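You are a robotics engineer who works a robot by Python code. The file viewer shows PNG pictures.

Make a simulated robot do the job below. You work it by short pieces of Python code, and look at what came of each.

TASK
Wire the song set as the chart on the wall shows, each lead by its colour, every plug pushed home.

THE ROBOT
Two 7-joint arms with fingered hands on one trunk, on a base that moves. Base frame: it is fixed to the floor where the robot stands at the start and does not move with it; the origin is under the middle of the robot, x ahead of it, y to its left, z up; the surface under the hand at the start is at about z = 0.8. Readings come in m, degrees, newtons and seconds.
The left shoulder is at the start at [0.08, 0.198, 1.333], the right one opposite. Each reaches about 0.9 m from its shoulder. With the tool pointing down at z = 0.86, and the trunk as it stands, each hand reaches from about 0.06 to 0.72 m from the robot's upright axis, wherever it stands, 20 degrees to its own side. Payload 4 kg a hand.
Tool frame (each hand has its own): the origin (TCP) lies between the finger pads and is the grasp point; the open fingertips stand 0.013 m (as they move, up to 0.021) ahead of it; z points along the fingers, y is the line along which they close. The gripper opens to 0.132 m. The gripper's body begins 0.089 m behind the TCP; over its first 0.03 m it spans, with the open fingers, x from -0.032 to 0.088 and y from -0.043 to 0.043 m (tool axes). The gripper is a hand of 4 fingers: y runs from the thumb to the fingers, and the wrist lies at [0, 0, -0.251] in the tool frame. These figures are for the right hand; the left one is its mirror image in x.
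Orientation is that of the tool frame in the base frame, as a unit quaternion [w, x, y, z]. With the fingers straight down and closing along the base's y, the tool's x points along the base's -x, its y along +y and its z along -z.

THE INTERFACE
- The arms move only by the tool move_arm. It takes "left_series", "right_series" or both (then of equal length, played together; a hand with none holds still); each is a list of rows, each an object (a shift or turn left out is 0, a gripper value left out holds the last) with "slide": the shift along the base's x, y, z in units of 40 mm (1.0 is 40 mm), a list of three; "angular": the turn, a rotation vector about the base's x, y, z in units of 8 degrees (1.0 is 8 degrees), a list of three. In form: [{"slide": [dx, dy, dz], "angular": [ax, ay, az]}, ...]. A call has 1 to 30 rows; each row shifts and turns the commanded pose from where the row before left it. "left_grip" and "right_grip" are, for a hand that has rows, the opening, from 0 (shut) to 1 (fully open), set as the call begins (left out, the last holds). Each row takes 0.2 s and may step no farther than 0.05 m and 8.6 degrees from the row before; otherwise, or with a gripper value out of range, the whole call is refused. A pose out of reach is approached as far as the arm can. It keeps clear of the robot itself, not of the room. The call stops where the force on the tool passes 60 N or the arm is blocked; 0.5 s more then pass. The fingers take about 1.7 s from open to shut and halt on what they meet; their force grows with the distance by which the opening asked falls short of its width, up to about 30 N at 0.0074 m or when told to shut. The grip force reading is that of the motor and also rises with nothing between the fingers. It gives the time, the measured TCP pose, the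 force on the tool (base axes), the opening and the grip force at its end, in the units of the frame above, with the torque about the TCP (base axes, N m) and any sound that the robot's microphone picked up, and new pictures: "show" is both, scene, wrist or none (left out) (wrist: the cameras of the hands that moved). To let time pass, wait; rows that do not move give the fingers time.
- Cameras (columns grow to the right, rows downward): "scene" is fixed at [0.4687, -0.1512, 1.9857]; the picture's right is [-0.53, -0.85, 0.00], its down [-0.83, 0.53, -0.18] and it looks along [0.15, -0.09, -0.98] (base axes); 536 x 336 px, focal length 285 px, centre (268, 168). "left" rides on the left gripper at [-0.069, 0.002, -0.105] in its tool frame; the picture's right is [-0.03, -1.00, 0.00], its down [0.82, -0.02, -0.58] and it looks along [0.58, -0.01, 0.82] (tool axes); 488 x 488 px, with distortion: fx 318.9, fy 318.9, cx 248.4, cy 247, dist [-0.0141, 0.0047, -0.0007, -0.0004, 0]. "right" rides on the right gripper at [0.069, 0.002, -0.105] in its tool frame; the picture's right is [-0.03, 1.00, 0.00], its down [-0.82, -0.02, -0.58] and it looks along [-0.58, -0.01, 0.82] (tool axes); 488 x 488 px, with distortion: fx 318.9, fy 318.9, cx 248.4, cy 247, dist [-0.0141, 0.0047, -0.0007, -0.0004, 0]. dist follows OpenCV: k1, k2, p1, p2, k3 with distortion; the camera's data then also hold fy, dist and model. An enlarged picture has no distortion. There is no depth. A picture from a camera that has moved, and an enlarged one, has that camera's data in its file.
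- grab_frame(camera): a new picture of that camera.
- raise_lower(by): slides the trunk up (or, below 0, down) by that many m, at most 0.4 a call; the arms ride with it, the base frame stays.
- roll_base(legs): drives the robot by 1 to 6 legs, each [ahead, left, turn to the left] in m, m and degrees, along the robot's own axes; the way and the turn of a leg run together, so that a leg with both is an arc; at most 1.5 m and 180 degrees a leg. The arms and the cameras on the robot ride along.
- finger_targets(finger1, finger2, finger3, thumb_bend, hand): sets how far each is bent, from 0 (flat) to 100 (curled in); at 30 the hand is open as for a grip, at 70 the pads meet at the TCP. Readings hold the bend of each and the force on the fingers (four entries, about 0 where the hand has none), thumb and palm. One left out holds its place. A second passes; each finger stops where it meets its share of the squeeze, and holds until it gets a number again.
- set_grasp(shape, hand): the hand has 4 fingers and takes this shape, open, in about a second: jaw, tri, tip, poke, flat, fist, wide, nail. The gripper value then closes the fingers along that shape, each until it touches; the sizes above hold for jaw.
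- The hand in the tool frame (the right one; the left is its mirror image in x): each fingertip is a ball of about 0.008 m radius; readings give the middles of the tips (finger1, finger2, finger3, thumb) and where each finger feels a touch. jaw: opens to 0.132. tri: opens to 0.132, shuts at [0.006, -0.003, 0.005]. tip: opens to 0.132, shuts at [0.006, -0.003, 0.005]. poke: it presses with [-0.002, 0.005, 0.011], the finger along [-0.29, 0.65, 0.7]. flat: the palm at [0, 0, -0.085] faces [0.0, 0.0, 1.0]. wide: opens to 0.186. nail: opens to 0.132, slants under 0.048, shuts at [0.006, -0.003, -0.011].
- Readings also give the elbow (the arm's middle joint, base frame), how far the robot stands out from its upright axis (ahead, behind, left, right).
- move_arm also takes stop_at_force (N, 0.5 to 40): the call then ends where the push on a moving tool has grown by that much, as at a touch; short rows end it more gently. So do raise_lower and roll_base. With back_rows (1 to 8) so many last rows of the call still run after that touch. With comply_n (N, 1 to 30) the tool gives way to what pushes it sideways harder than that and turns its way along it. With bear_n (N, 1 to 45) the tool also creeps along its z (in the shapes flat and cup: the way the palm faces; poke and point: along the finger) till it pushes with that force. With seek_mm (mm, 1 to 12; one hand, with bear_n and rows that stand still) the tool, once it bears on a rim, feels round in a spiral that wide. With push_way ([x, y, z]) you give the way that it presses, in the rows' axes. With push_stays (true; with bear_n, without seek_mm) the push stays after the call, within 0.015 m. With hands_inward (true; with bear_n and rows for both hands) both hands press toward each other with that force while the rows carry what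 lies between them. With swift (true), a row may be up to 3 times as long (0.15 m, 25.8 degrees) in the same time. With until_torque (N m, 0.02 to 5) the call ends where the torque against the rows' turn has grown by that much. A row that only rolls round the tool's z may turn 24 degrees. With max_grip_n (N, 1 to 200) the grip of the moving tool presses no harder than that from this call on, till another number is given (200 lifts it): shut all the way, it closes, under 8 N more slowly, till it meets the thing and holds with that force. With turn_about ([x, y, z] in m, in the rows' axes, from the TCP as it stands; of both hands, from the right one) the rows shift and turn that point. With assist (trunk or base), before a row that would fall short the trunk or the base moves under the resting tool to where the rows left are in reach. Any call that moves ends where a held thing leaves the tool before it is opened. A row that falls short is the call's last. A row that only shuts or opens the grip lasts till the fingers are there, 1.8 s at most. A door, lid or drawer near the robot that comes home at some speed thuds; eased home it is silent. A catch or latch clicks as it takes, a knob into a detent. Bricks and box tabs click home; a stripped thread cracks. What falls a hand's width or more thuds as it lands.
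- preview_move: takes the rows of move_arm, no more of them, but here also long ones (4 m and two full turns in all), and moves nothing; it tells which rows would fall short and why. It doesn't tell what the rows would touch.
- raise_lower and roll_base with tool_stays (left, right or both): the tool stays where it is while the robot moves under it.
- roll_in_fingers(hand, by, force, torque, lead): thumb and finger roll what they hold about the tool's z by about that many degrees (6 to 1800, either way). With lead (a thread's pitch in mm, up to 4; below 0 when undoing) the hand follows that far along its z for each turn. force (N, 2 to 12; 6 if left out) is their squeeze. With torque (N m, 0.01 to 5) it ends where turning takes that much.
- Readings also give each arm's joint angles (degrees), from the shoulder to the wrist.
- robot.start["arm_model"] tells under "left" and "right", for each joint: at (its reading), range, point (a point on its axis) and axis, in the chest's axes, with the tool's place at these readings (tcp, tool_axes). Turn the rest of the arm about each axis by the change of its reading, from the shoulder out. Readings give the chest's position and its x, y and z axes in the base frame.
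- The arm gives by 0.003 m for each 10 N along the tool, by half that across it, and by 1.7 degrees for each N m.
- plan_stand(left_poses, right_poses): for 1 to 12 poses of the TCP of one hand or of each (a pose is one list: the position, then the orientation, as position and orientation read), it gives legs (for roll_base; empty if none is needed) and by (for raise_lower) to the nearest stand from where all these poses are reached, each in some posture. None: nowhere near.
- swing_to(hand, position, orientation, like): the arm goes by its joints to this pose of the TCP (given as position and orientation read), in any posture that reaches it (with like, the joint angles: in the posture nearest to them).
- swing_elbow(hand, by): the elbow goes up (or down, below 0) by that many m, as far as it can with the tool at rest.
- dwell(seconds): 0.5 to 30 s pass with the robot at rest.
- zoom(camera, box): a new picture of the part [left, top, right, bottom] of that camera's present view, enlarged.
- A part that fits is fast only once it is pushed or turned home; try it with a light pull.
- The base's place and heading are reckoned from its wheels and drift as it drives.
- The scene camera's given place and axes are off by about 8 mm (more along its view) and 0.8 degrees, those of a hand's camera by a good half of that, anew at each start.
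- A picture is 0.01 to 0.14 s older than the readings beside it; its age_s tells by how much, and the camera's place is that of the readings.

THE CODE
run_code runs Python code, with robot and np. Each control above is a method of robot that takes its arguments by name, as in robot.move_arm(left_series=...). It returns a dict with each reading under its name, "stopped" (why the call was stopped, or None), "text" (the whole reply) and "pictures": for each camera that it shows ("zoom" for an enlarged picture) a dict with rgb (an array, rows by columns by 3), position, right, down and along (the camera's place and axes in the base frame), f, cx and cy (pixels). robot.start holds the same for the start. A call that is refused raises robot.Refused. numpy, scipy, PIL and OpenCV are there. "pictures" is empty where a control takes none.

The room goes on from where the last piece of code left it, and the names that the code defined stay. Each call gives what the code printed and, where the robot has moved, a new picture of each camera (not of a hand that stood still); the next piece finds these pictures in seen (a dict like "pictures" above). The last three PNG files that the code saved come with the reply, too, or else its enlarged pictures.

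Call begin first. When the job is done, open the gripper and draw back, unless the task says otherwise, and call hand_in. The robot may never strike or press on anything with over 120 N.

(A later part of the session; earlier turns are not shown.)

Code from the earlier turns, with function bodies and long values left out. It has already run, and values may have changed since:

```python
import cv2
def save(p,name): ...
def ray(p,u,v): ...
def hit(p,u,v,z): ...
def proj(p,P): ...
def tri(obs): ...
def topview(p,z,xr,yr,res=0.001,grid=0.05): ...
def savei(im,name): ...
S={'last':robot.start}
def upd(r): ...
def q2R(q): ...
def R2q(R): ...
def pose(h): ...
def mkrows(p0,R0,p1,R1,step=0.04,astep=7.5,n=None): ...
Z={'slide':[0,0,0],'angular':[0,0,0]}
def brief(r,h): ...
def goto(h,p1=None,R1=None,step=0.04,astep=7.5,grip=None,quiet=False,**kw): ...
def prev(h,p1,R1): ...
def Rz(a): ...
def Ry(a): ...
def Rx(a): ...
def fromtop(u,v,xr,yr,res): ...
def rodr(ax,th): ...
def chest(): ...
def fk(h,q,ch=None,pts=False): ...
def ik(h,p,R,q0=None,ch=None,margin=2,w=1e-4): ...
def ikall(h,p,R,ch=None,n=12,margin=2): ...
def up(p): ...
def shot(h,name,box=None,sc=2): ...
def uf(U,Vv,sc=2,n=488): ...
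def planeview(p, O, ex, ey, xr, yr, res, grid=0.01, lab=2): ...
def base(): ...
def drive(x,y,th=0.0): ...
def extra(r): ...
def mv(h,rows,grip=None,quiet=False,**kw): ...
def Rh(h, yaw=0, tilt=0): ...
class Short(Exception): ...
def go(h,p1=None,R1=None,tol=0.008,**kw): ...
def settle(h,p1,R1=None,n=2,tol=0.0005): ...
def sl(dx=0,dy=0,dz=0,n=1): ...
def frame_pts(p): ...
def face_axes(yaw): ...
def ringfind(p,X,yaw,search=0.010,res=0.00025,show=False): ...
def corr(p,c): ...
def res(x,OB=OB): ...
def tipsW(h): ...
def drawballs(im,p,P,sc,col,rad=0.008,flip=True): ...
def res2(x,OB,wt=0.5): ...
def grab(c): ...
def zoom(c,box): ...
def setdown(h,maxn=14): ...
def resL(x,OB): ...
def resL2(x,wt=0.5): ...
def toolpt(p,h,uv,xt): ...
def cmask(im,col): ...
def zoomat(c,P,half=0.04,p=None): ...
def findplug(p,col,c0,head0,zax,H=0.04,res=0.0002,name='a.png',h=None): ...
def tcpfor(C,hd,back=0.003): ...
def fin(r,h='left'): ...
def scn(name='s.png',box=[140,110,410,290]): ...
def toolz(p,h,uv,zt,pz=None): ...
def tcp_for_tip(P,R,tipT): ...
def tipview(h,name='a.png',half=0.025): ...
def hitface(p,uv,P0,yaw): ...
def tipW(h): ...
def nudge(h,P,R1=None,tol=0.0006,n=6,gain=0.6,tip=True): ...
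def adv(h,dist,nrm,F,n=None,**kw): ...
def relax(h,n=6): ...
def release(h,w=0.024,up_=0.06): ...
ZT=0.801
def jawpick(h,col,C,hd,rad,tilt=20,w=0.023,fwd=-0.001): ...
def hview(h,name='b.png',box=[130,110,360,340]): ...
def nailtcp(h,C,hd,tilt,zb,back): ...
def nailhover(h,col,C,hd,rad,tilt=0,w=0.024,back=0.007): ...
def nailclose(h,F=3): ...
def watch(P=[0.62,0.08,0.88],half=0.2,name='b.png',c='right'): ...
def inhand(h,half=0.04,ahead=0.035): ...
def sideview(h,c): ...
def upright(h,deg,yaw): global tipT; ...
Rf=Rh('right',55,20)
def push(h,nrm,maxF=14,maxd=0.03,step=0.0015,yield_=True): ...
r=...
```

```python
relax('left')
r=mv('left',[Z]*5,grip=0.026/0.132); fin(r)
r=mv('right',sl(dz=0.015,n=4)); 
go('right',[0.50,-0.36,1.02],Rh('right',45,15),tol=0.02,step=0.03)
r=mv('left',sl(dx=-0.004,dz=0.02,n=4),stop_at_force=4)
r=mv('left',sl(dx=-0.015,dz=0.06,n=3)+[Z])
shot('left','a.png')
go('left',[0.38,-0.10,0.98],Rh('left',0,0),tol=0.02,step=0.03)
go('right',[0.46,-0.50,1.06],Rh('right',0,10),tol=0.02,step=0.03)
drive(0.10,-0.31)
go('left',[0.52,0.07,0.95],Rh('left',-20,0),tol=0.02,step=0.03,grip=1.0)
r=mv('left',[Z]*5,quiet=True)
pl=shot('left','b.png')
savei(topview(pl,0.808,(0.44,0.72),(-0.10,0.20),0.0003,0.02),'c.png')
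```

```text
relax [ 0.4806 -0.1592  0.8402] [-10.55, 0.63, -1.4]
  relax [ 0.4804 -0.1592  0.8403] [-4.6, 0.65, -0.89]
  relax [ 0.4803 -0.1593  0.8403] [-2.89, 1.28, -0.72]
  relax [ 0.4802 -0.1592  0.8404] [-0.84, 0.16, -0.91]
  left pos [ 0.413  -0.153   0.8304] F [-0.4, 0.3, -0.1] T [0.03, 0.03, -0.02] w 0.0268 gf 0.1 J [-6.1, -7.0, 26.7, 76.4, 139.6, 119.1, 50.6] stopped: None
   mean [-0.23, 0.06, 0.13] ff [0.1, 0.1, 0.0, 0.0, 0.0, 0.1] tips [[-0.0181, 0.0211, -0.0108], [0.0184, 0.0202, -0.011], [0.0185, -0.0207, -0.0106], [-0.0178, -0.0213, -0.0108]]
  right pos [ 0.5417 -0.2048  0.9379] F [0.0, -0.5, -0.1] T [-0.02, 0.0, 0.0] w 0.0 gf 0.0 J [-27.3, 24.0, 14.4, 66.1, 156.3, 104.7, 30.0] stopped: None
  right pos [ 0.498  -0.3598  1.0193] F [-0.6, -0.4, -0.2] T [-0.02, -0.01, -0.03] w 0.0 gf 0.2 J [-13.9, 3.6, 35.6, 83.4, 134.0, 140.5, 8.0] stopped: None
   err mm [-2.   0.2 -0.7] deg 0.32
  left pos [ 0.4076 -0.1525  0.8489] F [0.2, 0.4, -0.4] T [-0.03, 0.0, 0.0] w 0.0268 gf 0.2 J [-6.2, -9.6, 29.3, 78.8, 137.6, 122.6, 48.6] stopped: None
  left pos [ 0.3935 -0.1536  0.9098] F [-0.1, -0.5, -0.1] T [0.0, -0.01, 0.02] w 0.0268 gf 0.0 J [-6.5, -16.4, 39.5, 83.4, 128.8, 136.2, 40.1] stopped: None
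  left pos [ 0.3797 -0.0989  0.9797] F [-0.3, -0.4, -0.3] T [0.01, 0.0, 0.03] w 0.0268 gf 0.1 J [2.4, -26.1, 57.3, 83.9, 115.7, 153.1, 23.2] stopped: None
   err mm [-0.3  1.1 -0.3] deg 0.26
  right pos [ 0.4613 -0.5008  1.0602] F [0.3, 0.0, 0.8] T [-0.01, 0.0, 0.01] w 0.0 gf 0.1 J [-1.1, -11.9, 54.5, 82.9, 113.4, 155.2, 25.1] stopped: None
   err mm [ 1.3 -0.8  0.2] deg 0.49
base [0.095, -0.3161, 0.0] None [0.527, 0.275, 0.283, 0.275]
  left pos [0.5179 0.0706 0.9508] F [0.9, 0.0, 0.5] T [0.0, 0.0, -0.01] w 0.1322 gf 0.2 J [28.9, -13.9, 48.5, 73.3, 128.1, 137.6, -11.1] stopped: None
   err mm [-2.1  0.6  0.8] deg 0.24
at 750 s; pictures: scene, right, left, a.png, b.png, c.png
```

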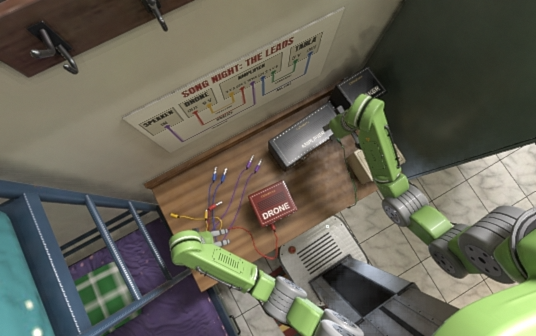

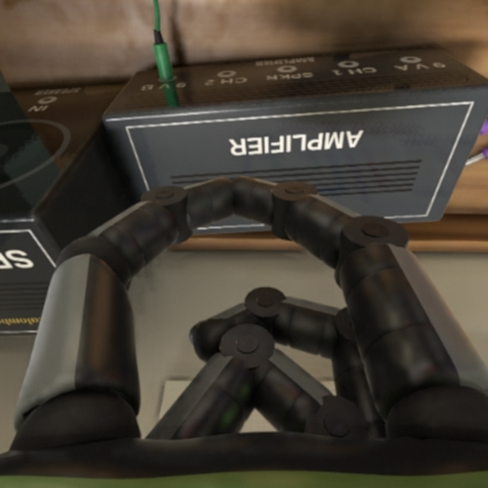

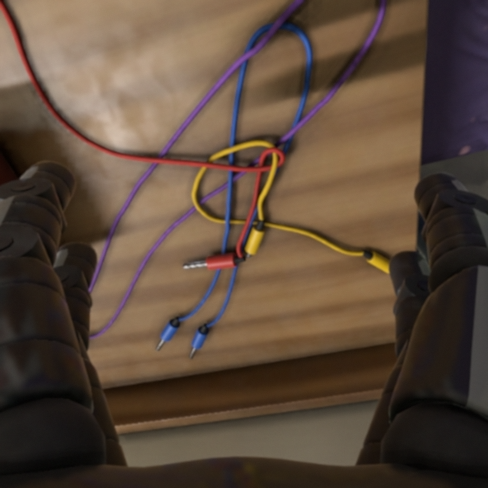

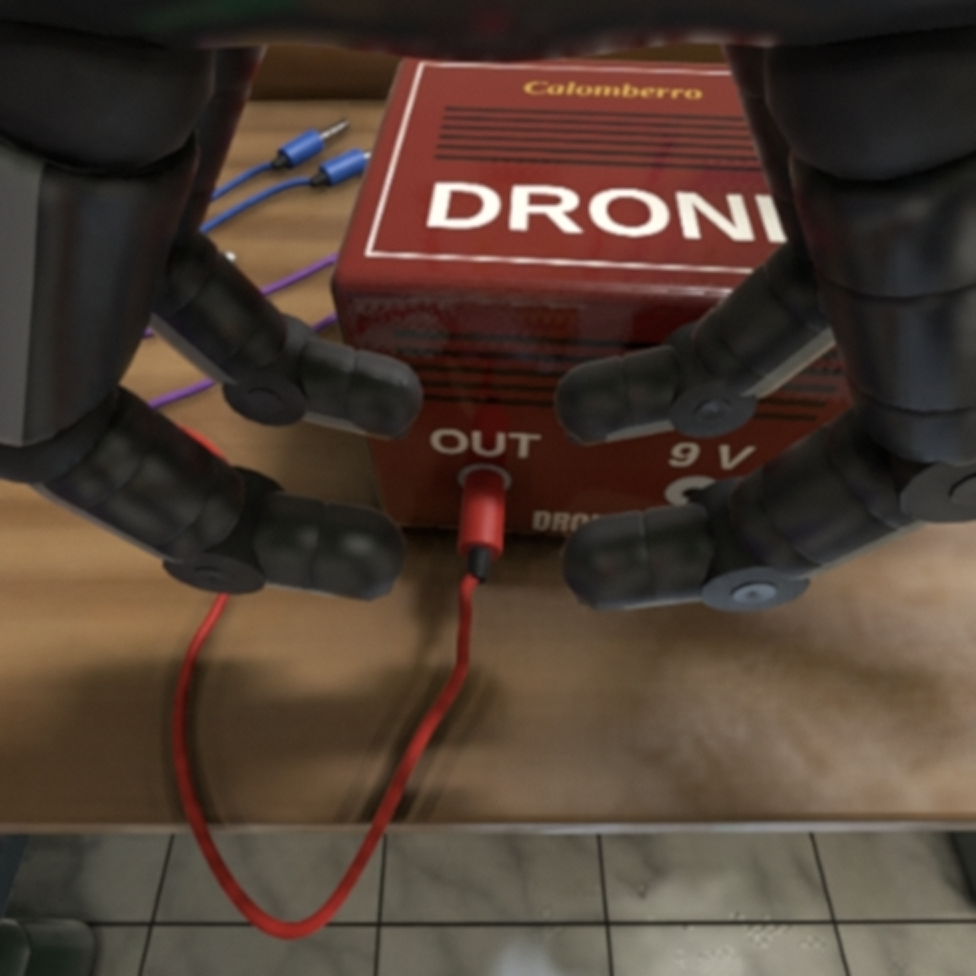

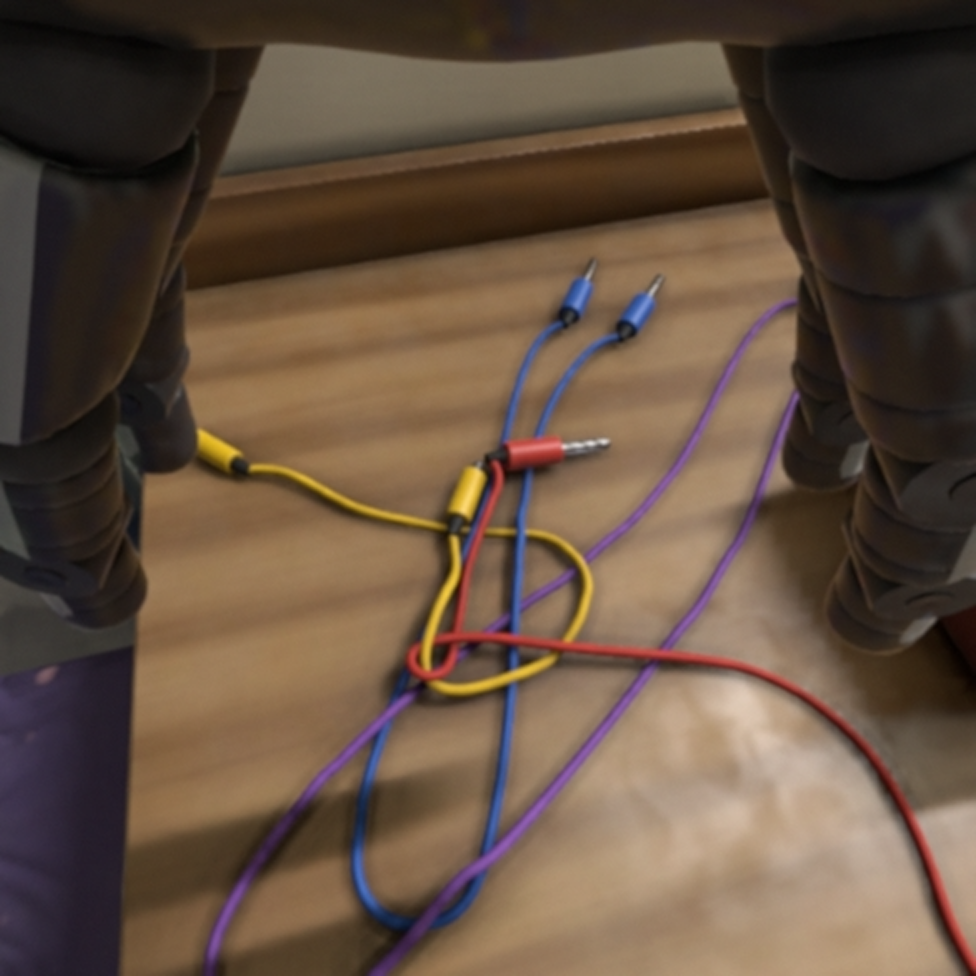

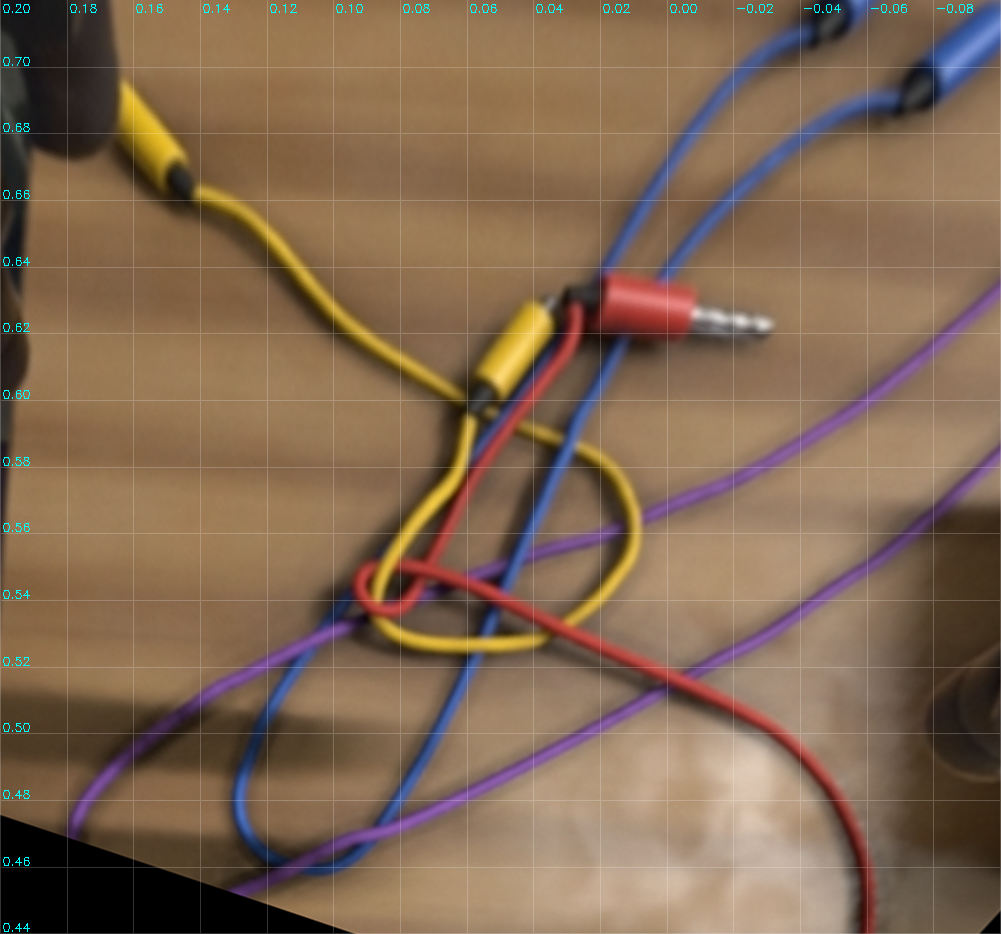

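```python
import inspect
scn('a.png',[140,110,410,290])
scn('b.png',[0,0,536,336])
shot('left','c.png')
```

```text
at 755 s; pictures: a.png, b.png, c.png
```

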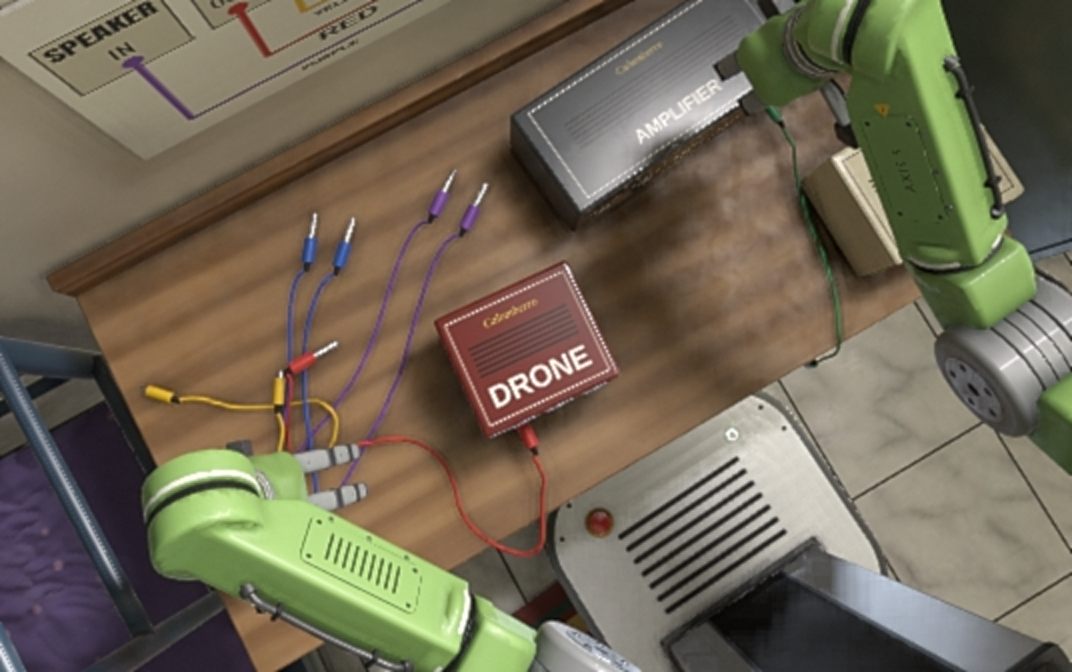

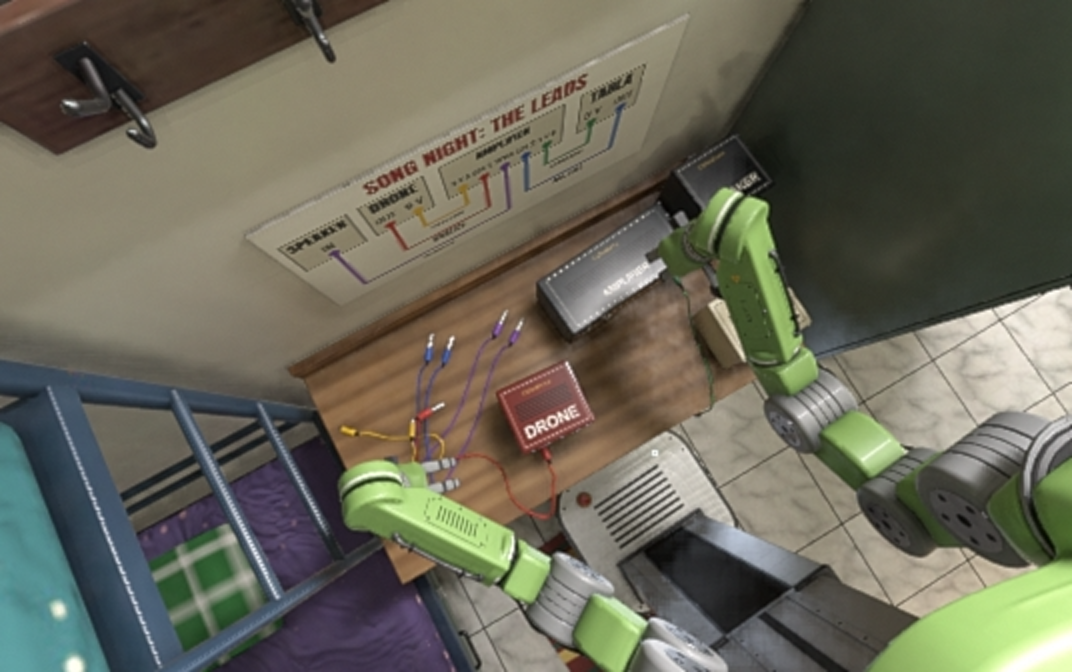

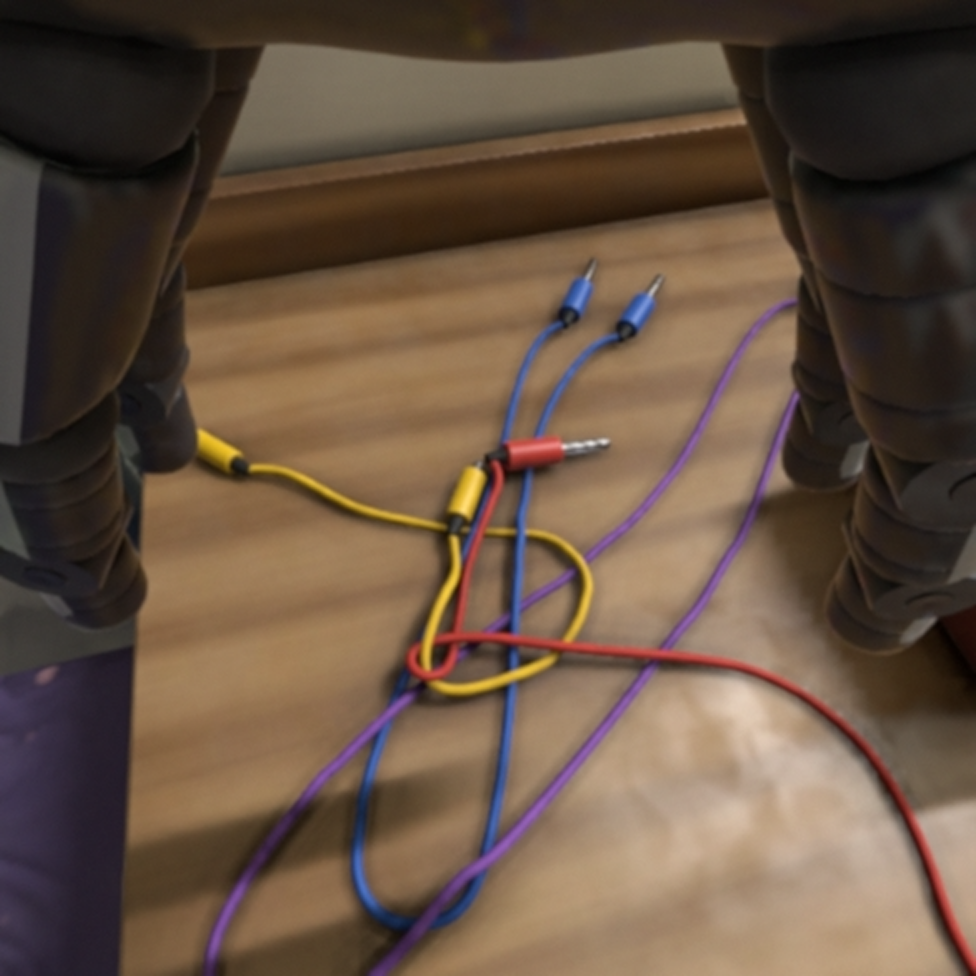

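```python
p=grab('left')
z=zoomat('left',np.array([0.555,0.07,0.805]),0.05); savei(cv2.resize(up(z),None,fx=2,fy=2,interpolation=cv2.INTER_CUBIC),'a.png')
savei(topview(p,0.806,(0.42,0.78),(-0.14,0.22),0.0004,0.02),'b.png')
```

```text
at 759 s; pictures: a.png, b.png
```

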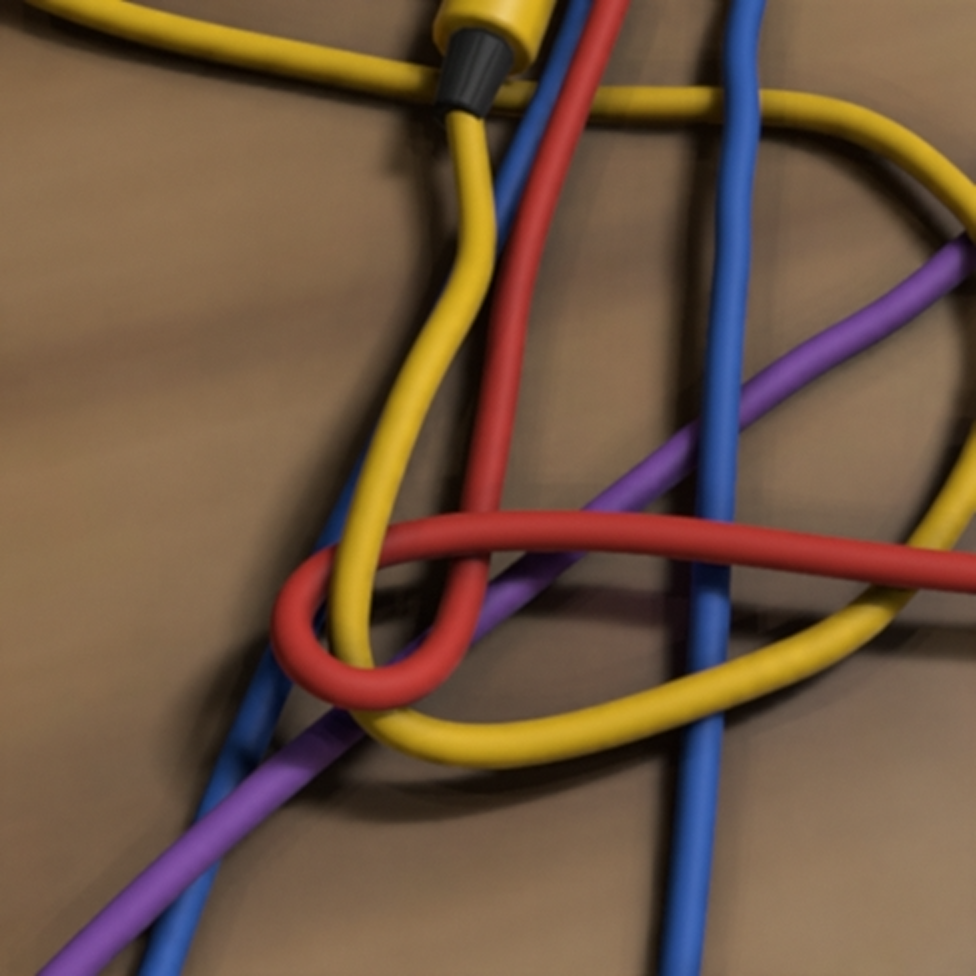

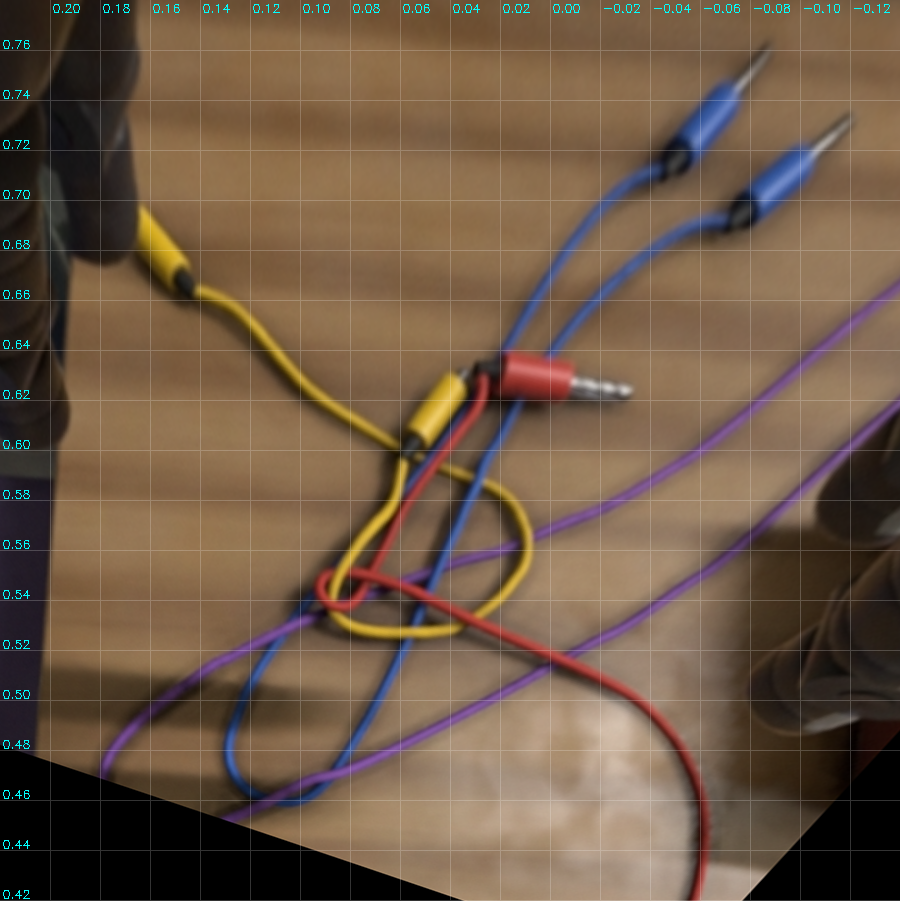

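```python
go('left',[0.52,-0.07,1.10],Rh('left',-10,10),grip=0.024/0.132,tol=0.015)
r=mv('left',[Z]*6); fin(r)
go('right',[0.56,-0.50,1.12],Rh('right',0,10),tol=0.015)
r=upd(robot.set_grasp(shape='nail',hand='right'))
r=mv('right',[Z]*8,grip=0.024/0.132); fin(r,'right')
print(robot.start['arm_model']['right'])
```

```text
  left pos [ 0.5194 -0.0719  1.1018] F [-0.2, -0.2, 0.8] T [0.01, 0.01, -0.01] w 0.0319 gf 0.0 J [9.4, -36.9, 79.2, 85.2, 108.9, 164.3, -2.4] stopped: None
   err mm [-0.6 -1.9  1.8] deg 0.31
  left pos [ 0.5192 -0.0717  1.1018] F [-0.8, 0.0, -0.5] T [0.02, -0.02, 0.01] w 0.0231 gf 0.0 J [9.5, -36.9, 79.2, 85.2, 109.0, 164.3, -2.5] stopped: None
   mean [-0.06, 0.01, -0.06] ff [0.0, 0.1, 0.1, 0.0, 0.0, 0.0] tips [[-0.0176, 0.0206, -0.0113], [0.0176, 0.0206, -0.011], [0.0177, -0.0204, -0.0111], [-0.0176, -0.0202, -0.0107]]
  right pos [ 0.562  -0.5008  1.1197] F [0.5, 0.4, 0.1] T [-0.02, 0.0, 0.0] w 0.0 gf 0.2 J [-1.9, -28.0, 81.1, 75.2, 104.2, 165.0, 16.6] stopped: None
   err mm [ 2.  -0.8 -0.3] deg 0.35
  right pos [ 0.5609 -0.4992  1.1198] F [-0.9, 0.2, -0.4] T [0.0, 0.01, 0.04] w 0.0228 gf 0.2 J [-1.9, -28.1, 81.3, 75.1, 104.2, 165.0, 16.6] stopped: None
   mean [-0.08, -0.15, 0.12] ff [0.0, 0.0, 0.1, 0.1, 0.0, 0.1] tips [[0.0176, 0.0203, -0.0113], [-0.018, 0.0189, -0.0108], [-0.018, -0.0207, -0.0107], [0.0189, -0.0196, -0.0101]]
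{'at': [-4.38, -59.93, 93.85, 83.71, 107.41, 162.18, 21.78], 'range': [[-107.0, 107.0], [-66.0, 124.0], [-26.0, 95.0], [2.0, 147.0], [-164.0, 164.0], [-164.0, 164.0], [-172.0, 172.0]], 'point': [[0.0787, -0.1973, 0.1003], [0.0788, -0.1973, 0.0002], [-0.066, -0.2084, -0.084], [0.0573, -0.199, -0.2032], [0.1602, -0.1911, -0.1897], [0.3434, -0.177, -0.0933], [0.3435, -0.177, -0.1633]], 'axis': [[0.0009, -0.0002, -1.0], [0.0764, -0.9971, 0.0003], [0.0764, -0.9971, 0.0003], [0.0764, -0.9971, 0.0003], [0.8829, 0.0678, 0.4646], [0.8046, 0.3213, -0.4994], [0.001, -0.0001, -1.0]], 'slides': [False, False, False, False, False, False, False], 'tcp': [0.3437, -0.177, -0.3447], 'tool_axes': [[-1.0, 0.0, -0.001], [0.0, 1.0, -0.0001], [0.001, -0.0001, -1.0]]}
at 772 s; pictures: scene, right, left
```

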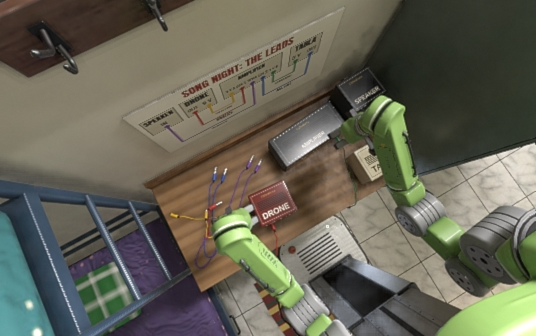

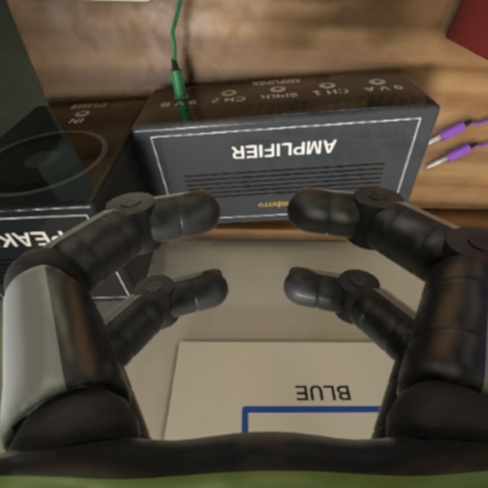

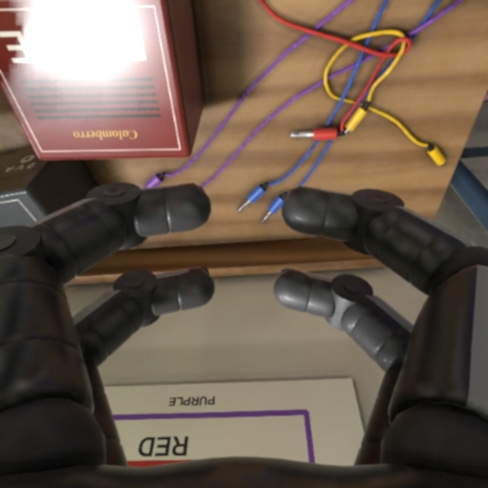

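```python
def chat(bx,by,z,th=0): return (np.array([bx,by,z])+Rz(th).apply([0.004,0.004,0]),Rz(th).as_matrix())
CB=np.array([0.629,0.006])
for (bx,by,z,th) in [(0.08,-0.11,1.30,0),(0.09,-0.15,1.30,0),(0.09,-0.2,1.30,0),(0.06,-0.17,1.30,20),(0.08,-0.11,1.36,0)]:
    ch=chat(bx,by,z,th); out=[]
    for hd in (82,-98,-125):
        T=nailtcp('right',CB,hd,0,ZT+0.004,0.007 if hd<0 else 0)
        q,e,a=ik('right',T,Rh('right',hd,0),ch=ch); out.append((hd,round(e*1000,1),round(a,1),q.round(0).tolist()))
    print(bx,by,z,th); [print('   ',o) for o in out]
```

```text
0.08 -0.11 1.3 0
    (82, np.float64(0.0), np.float64(0.0), [-32.0, 31.0, 24.0, 34.0, 146.0, 108.0, 6.0])
    (-98, np.float64(32.1), np.float64(11.3), [-33.0, 48.0, -12.0, 60.0, 143.0, 119.0, 170.0])
    (-125, np.float64(91.9), np.float64(20.4), [-31.0, 46.0, -12.0, 71.0, 125.0, 144.0, 170.0])
0.09 -0.15 1.3 0
    (82, np.float64(0.0), np.float64(0.0), [-36.0, 37.0, 18.0, 31.0, 147.0, 105.0, 11.0])
    (-98, np.float64(42.4), np.float64(15.1), [-35.0, 49.0, -12.0, 58.0, 145.0, 117.0, 170.0])
    (-125, np.float64(108.6), np.float64(21.7), [-35.0, 47.0, -12.0, 71.0, 122.0, 148.0, 170.0])
0.09 -0.2 1.3 0
    (82, np.float64(0.0), np.float64(0.0), [-40.0, 60.0, -4.0, 21.0, 153.0, 92.0, 21.0])
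    (-98, np.float64(54.8), np.float64(21.1), [-37.0, 53.0, -12.0, 51.0, 151.0, 111.0, 170.0])
    (-125, np.float64(126.1), np.float64(27.6), [-37.0, 49.0, -12.0, 68.0, 126.0, 143.0, 170.0])
0.06 -0.17 1.3 20
    (82, np.float64(0.0), np.float64(0.0), [-16.0, 22.0, 30.0, 39.0, 143.0, 112.0, 8.0])
    (-98, np.float64(34.3), np.float64(11.4), [-17.0, 44.0, -12.0, 67.0, 138.0, 126.0, 170.0])
    (-125, np.float64(97.6), np.float64(14.9), [-16.0, 43.0, -12.0, 77.0, 111.0, 159.0, 170.0])
0.08 -0.11 1.36 0
    (82, np.float64(0.0), np.float64(0.0), [-32.0, 40.0, 10.0, 27.0, 153.0, 92.0, 13.0])
    (-98, np.float64(38.1), np.float64(17.4), [-30.0, 47.0, -12.0, 49.0, 157.0, 102.0, 170.0])
    (-125, np.float64(73.2), np.float64(35.4), [-24.0, 46.0, -12.0, 55.0, 157.0, 112.0, 170.0])
at 772 s; pictures: none, as the robot has not moved
```

```python
drive(0.075,-0.13)
r=upd(robot.raise_lower(by=-0.105)); print(r['chest position'],r['left_position'],r['right_position'],r['left_elbow'],r['stands out'])
scn('a.png',[60,90,420,336])
```

```text
base [0.0789, -0.1265, 0.1] None [0.49, 0.275, 0.313, 0.275]
[0.0791, -0.1296, 1.325] [0.4992, 0.1128, 0.997] [0.5404, -0.3149, 1.0147] [0.1928, 0.0773, 1.0899] [0.489, 0.275, 0.316, 0.275]
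at 780 s; pictures: scene, right, left, a.png
```

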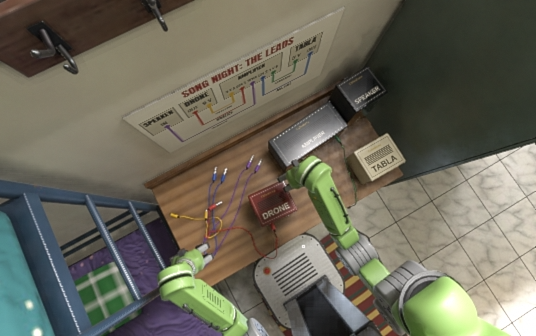

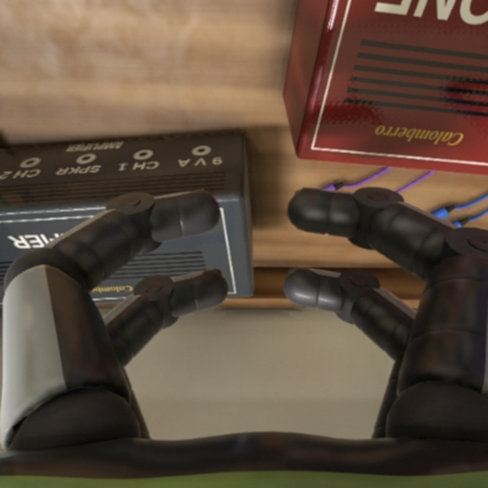

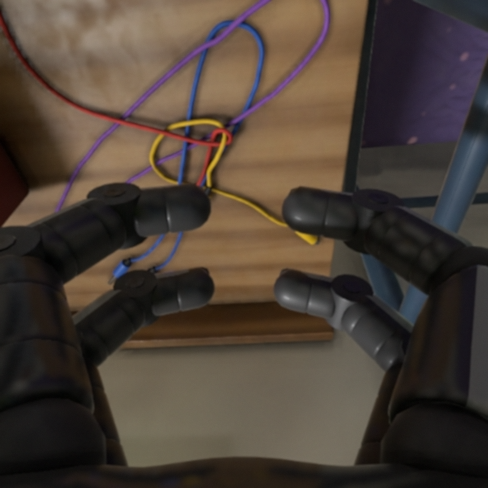

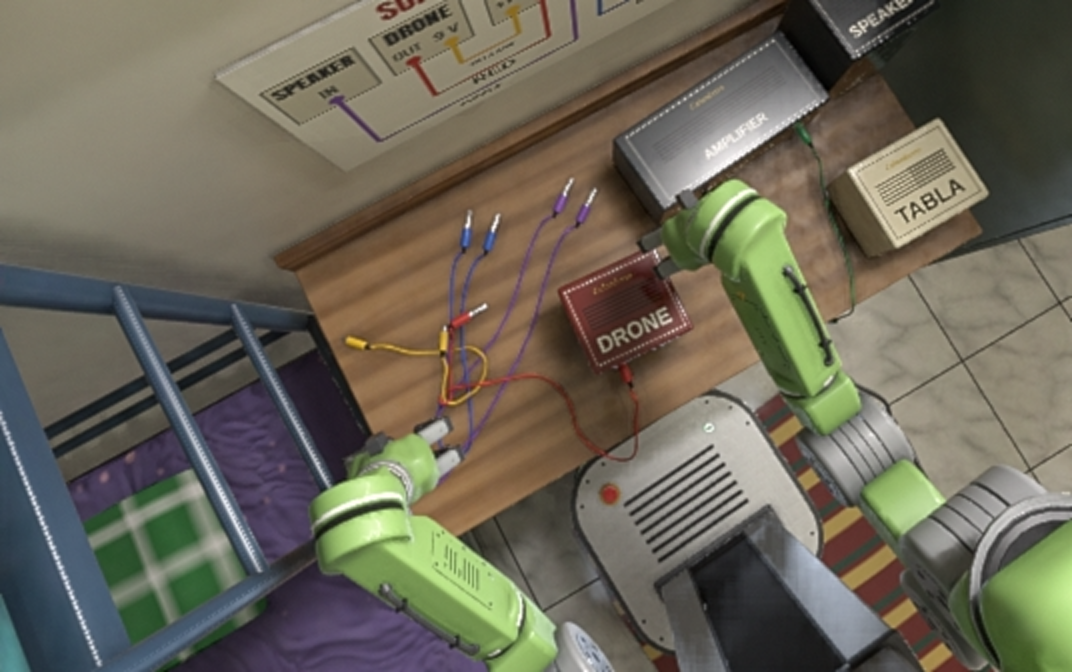

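```python
z=zoom('scene',[60,90,420,336]); print(z['rgb'].shape)
for uv in [(560,287),(652,250),(692,327),(597,368)]:
    print(np.round(hit(z,uv[0]/2,uv[1]/2,0.915),3))
go('left',[0.46,0.12,1.0],Rh('left',-20,5),tol=0.015)
go('right',[0.60,-0.15,1.02],Rh('right',45,0),tol=0.015)
go('right',[0.626,-0.012,0.96],Rh('right',82,0),tol=0.015,step=0.03)
shot('right','a.png'); shot('left','b.png')
```

```text
(336, 536, 3)
[ 0.583 -0.138  0.915]
[ 0.558 -0.273  0.915]
[ 0.441 -0.262  0.915]
[ 0.463 -0.123  0.915]
   !! left hand out of reach, approached as far as the arm can: row 1 (row 1: the arm would meet the robot's body; short by 0.011 m and 3.0 degrees)
  left pos [0.489  0.1142 0.9975] F [0.0, 0.1, 0.6] T [0.01, -0.02, 0.0] w 0.0231 gf 0.0 J [10.1, -38.9, 80.2, 85.2, 108.6, 164.9, -5.7] stopped: None
   err mm [29.  -5.8 -2.5] deg 8.5
Traceback (most recent call last):
  File "code105", line 4, in <module>
    go('left',[0.46,0.12,1.0],Rh('left',-20,5),tol=0.015)
    ~~^^^^^^^^^^^^^^^^^^^^^^^^^^^^^^^^^^^^^^^^^^^^^^^^^^^
  File "code20", line 7, in go
    raise Short('%s short/stopped: %s'%(h,r['stopped']))
Short: left short/stopped: None
at 785 s; pictures: scene, left, 680_zoom.png
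```

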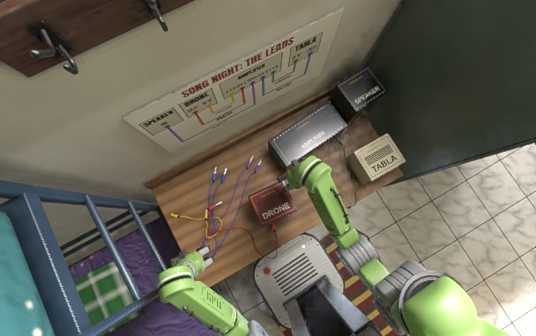

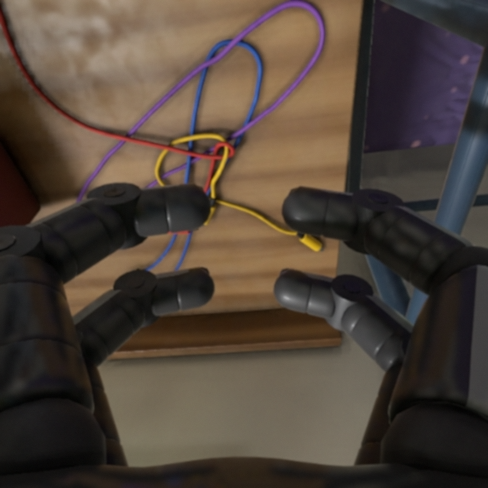

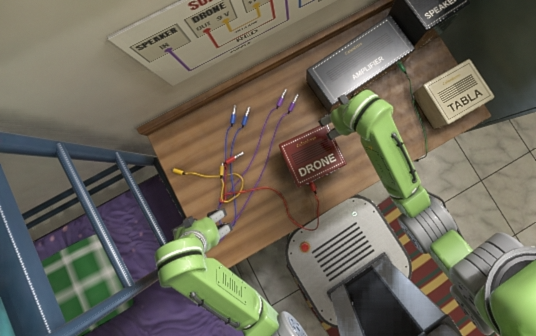

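```python
go('right',[0.60,-0.15,1.02],Rh('right',45,0),tol=0.015)
go('right',[0.626,-0.02,0.95],Rh('right',82,0),tol=0.015,step=0.03)
p=shot('right','a.png'); shot('left','b.png')
```

```text
right pos [ 0.6015 -0.1489  1.0198] F [-0.3, 0.8, -0.4] T [-0.04, 0.02, 0.04] w 0.0228 gf 0.0 J [-21.5, 3.0, 77.0, 33.8, 118.7, 149.5, 5.2] stopped: None
   err mm [ 1.5  1.1 -0.2] deg 0.4
  right pos [ 0.626  -0.0214  0.9515] F [-1.0, -0.6, 0.3] T [-0.1, -0.02, 0.01] w 0.0228 gf 0.0 J [-32.9, 28.8, 44.6, 27.2, 135.4, 126.0, -3.1] stopped: None
   err mm [ 0.  -1.4  1.5] deg 0.67
at 794 s; pictures: scene, right, a.png, b.png
```

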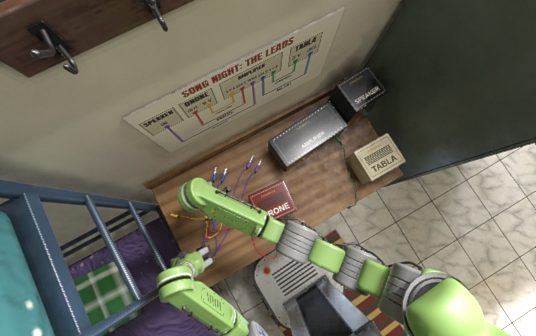

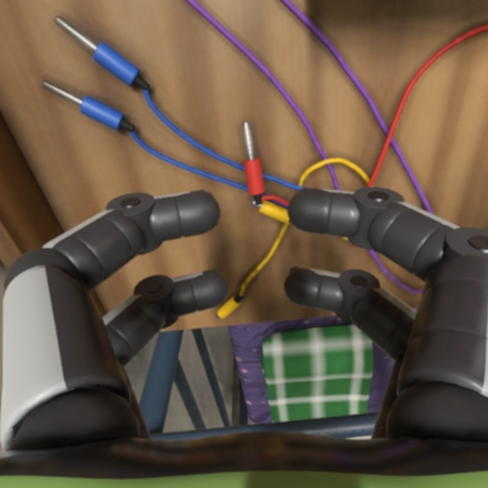

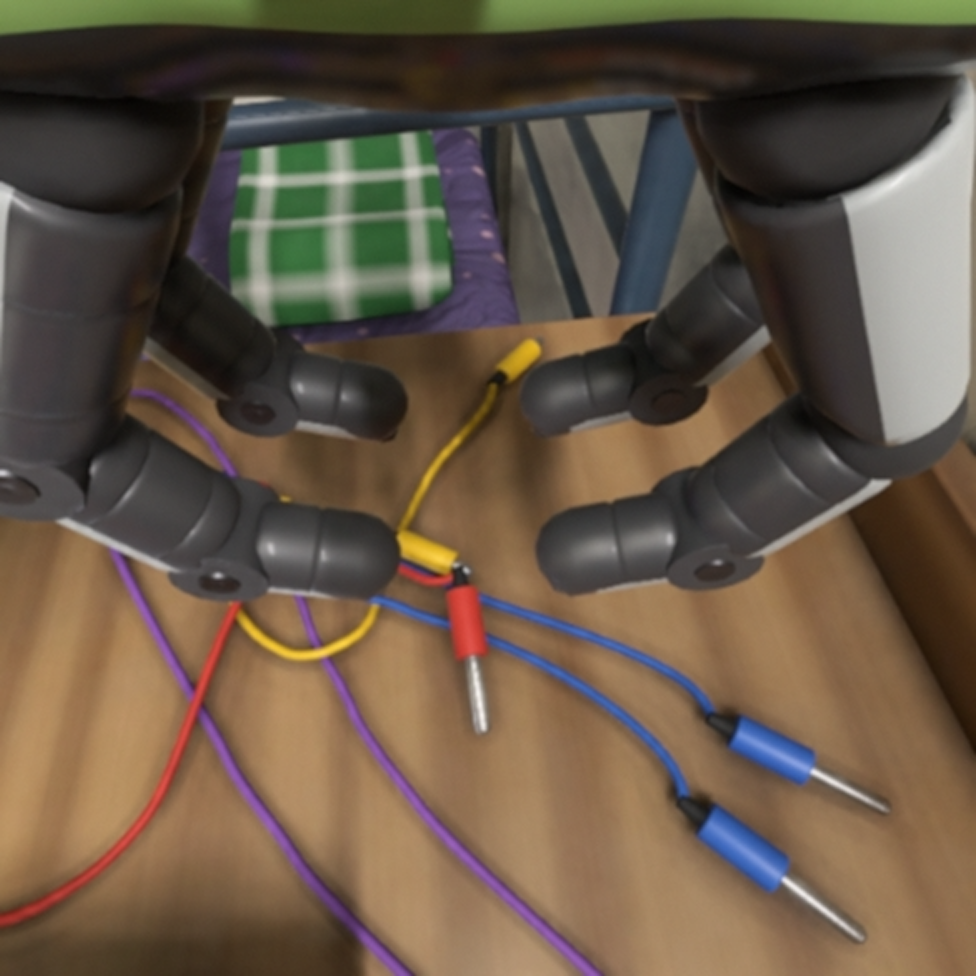

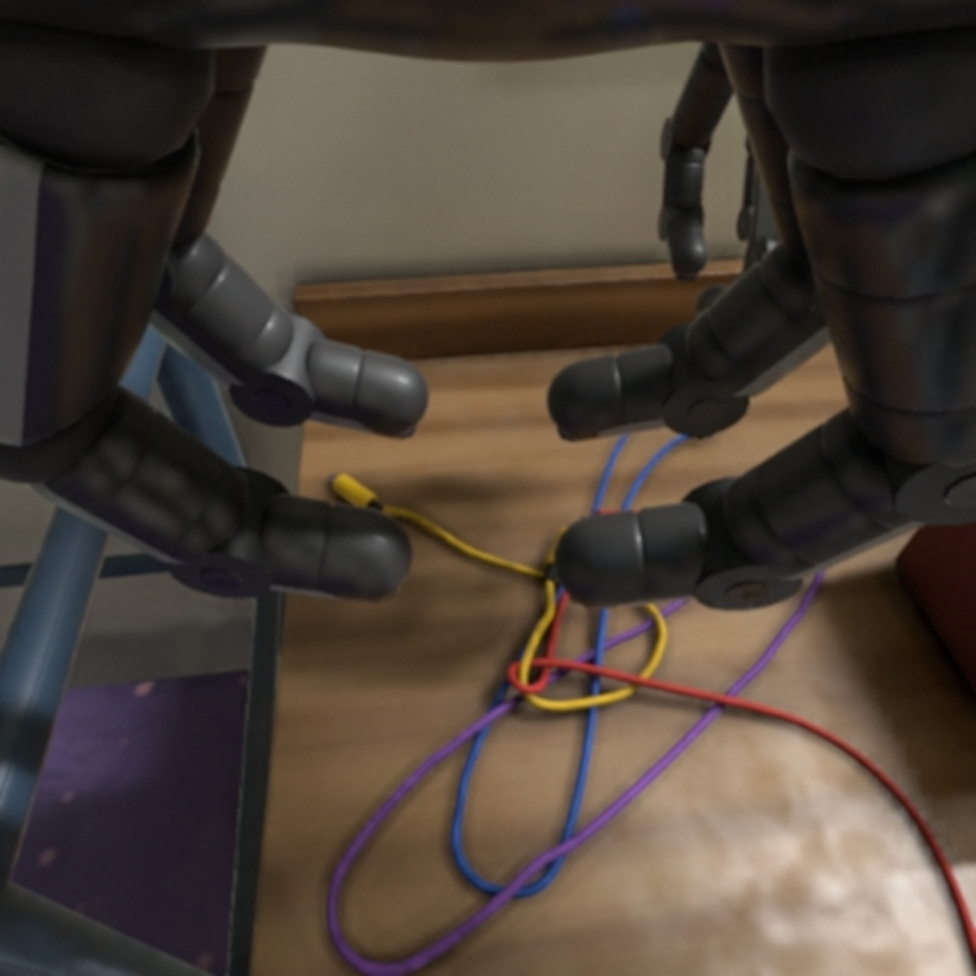

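```python
C=hit(p,466/2,620/2,0.811) if False else hit(p,488-466/2,488-620/2,0.811); print(C)
C,hd=nailhover('right','red',C,86,0.0095,0,0.024,0.003)
```

```text
[0.6283389  0.01051567 0.811     ]
plug centre [0.6276 0.0136 0.8105] heading 88.6 len 34.4 width 13.8
  nudged [ 0.6273 -0.0077  0.8145] err [ 0.3 -0.3  0.5] ang 0.23 n 4 F [-0.1, 0.1, -0.7]
at 809 s; pictures: scene, right, a.png, b.png
```

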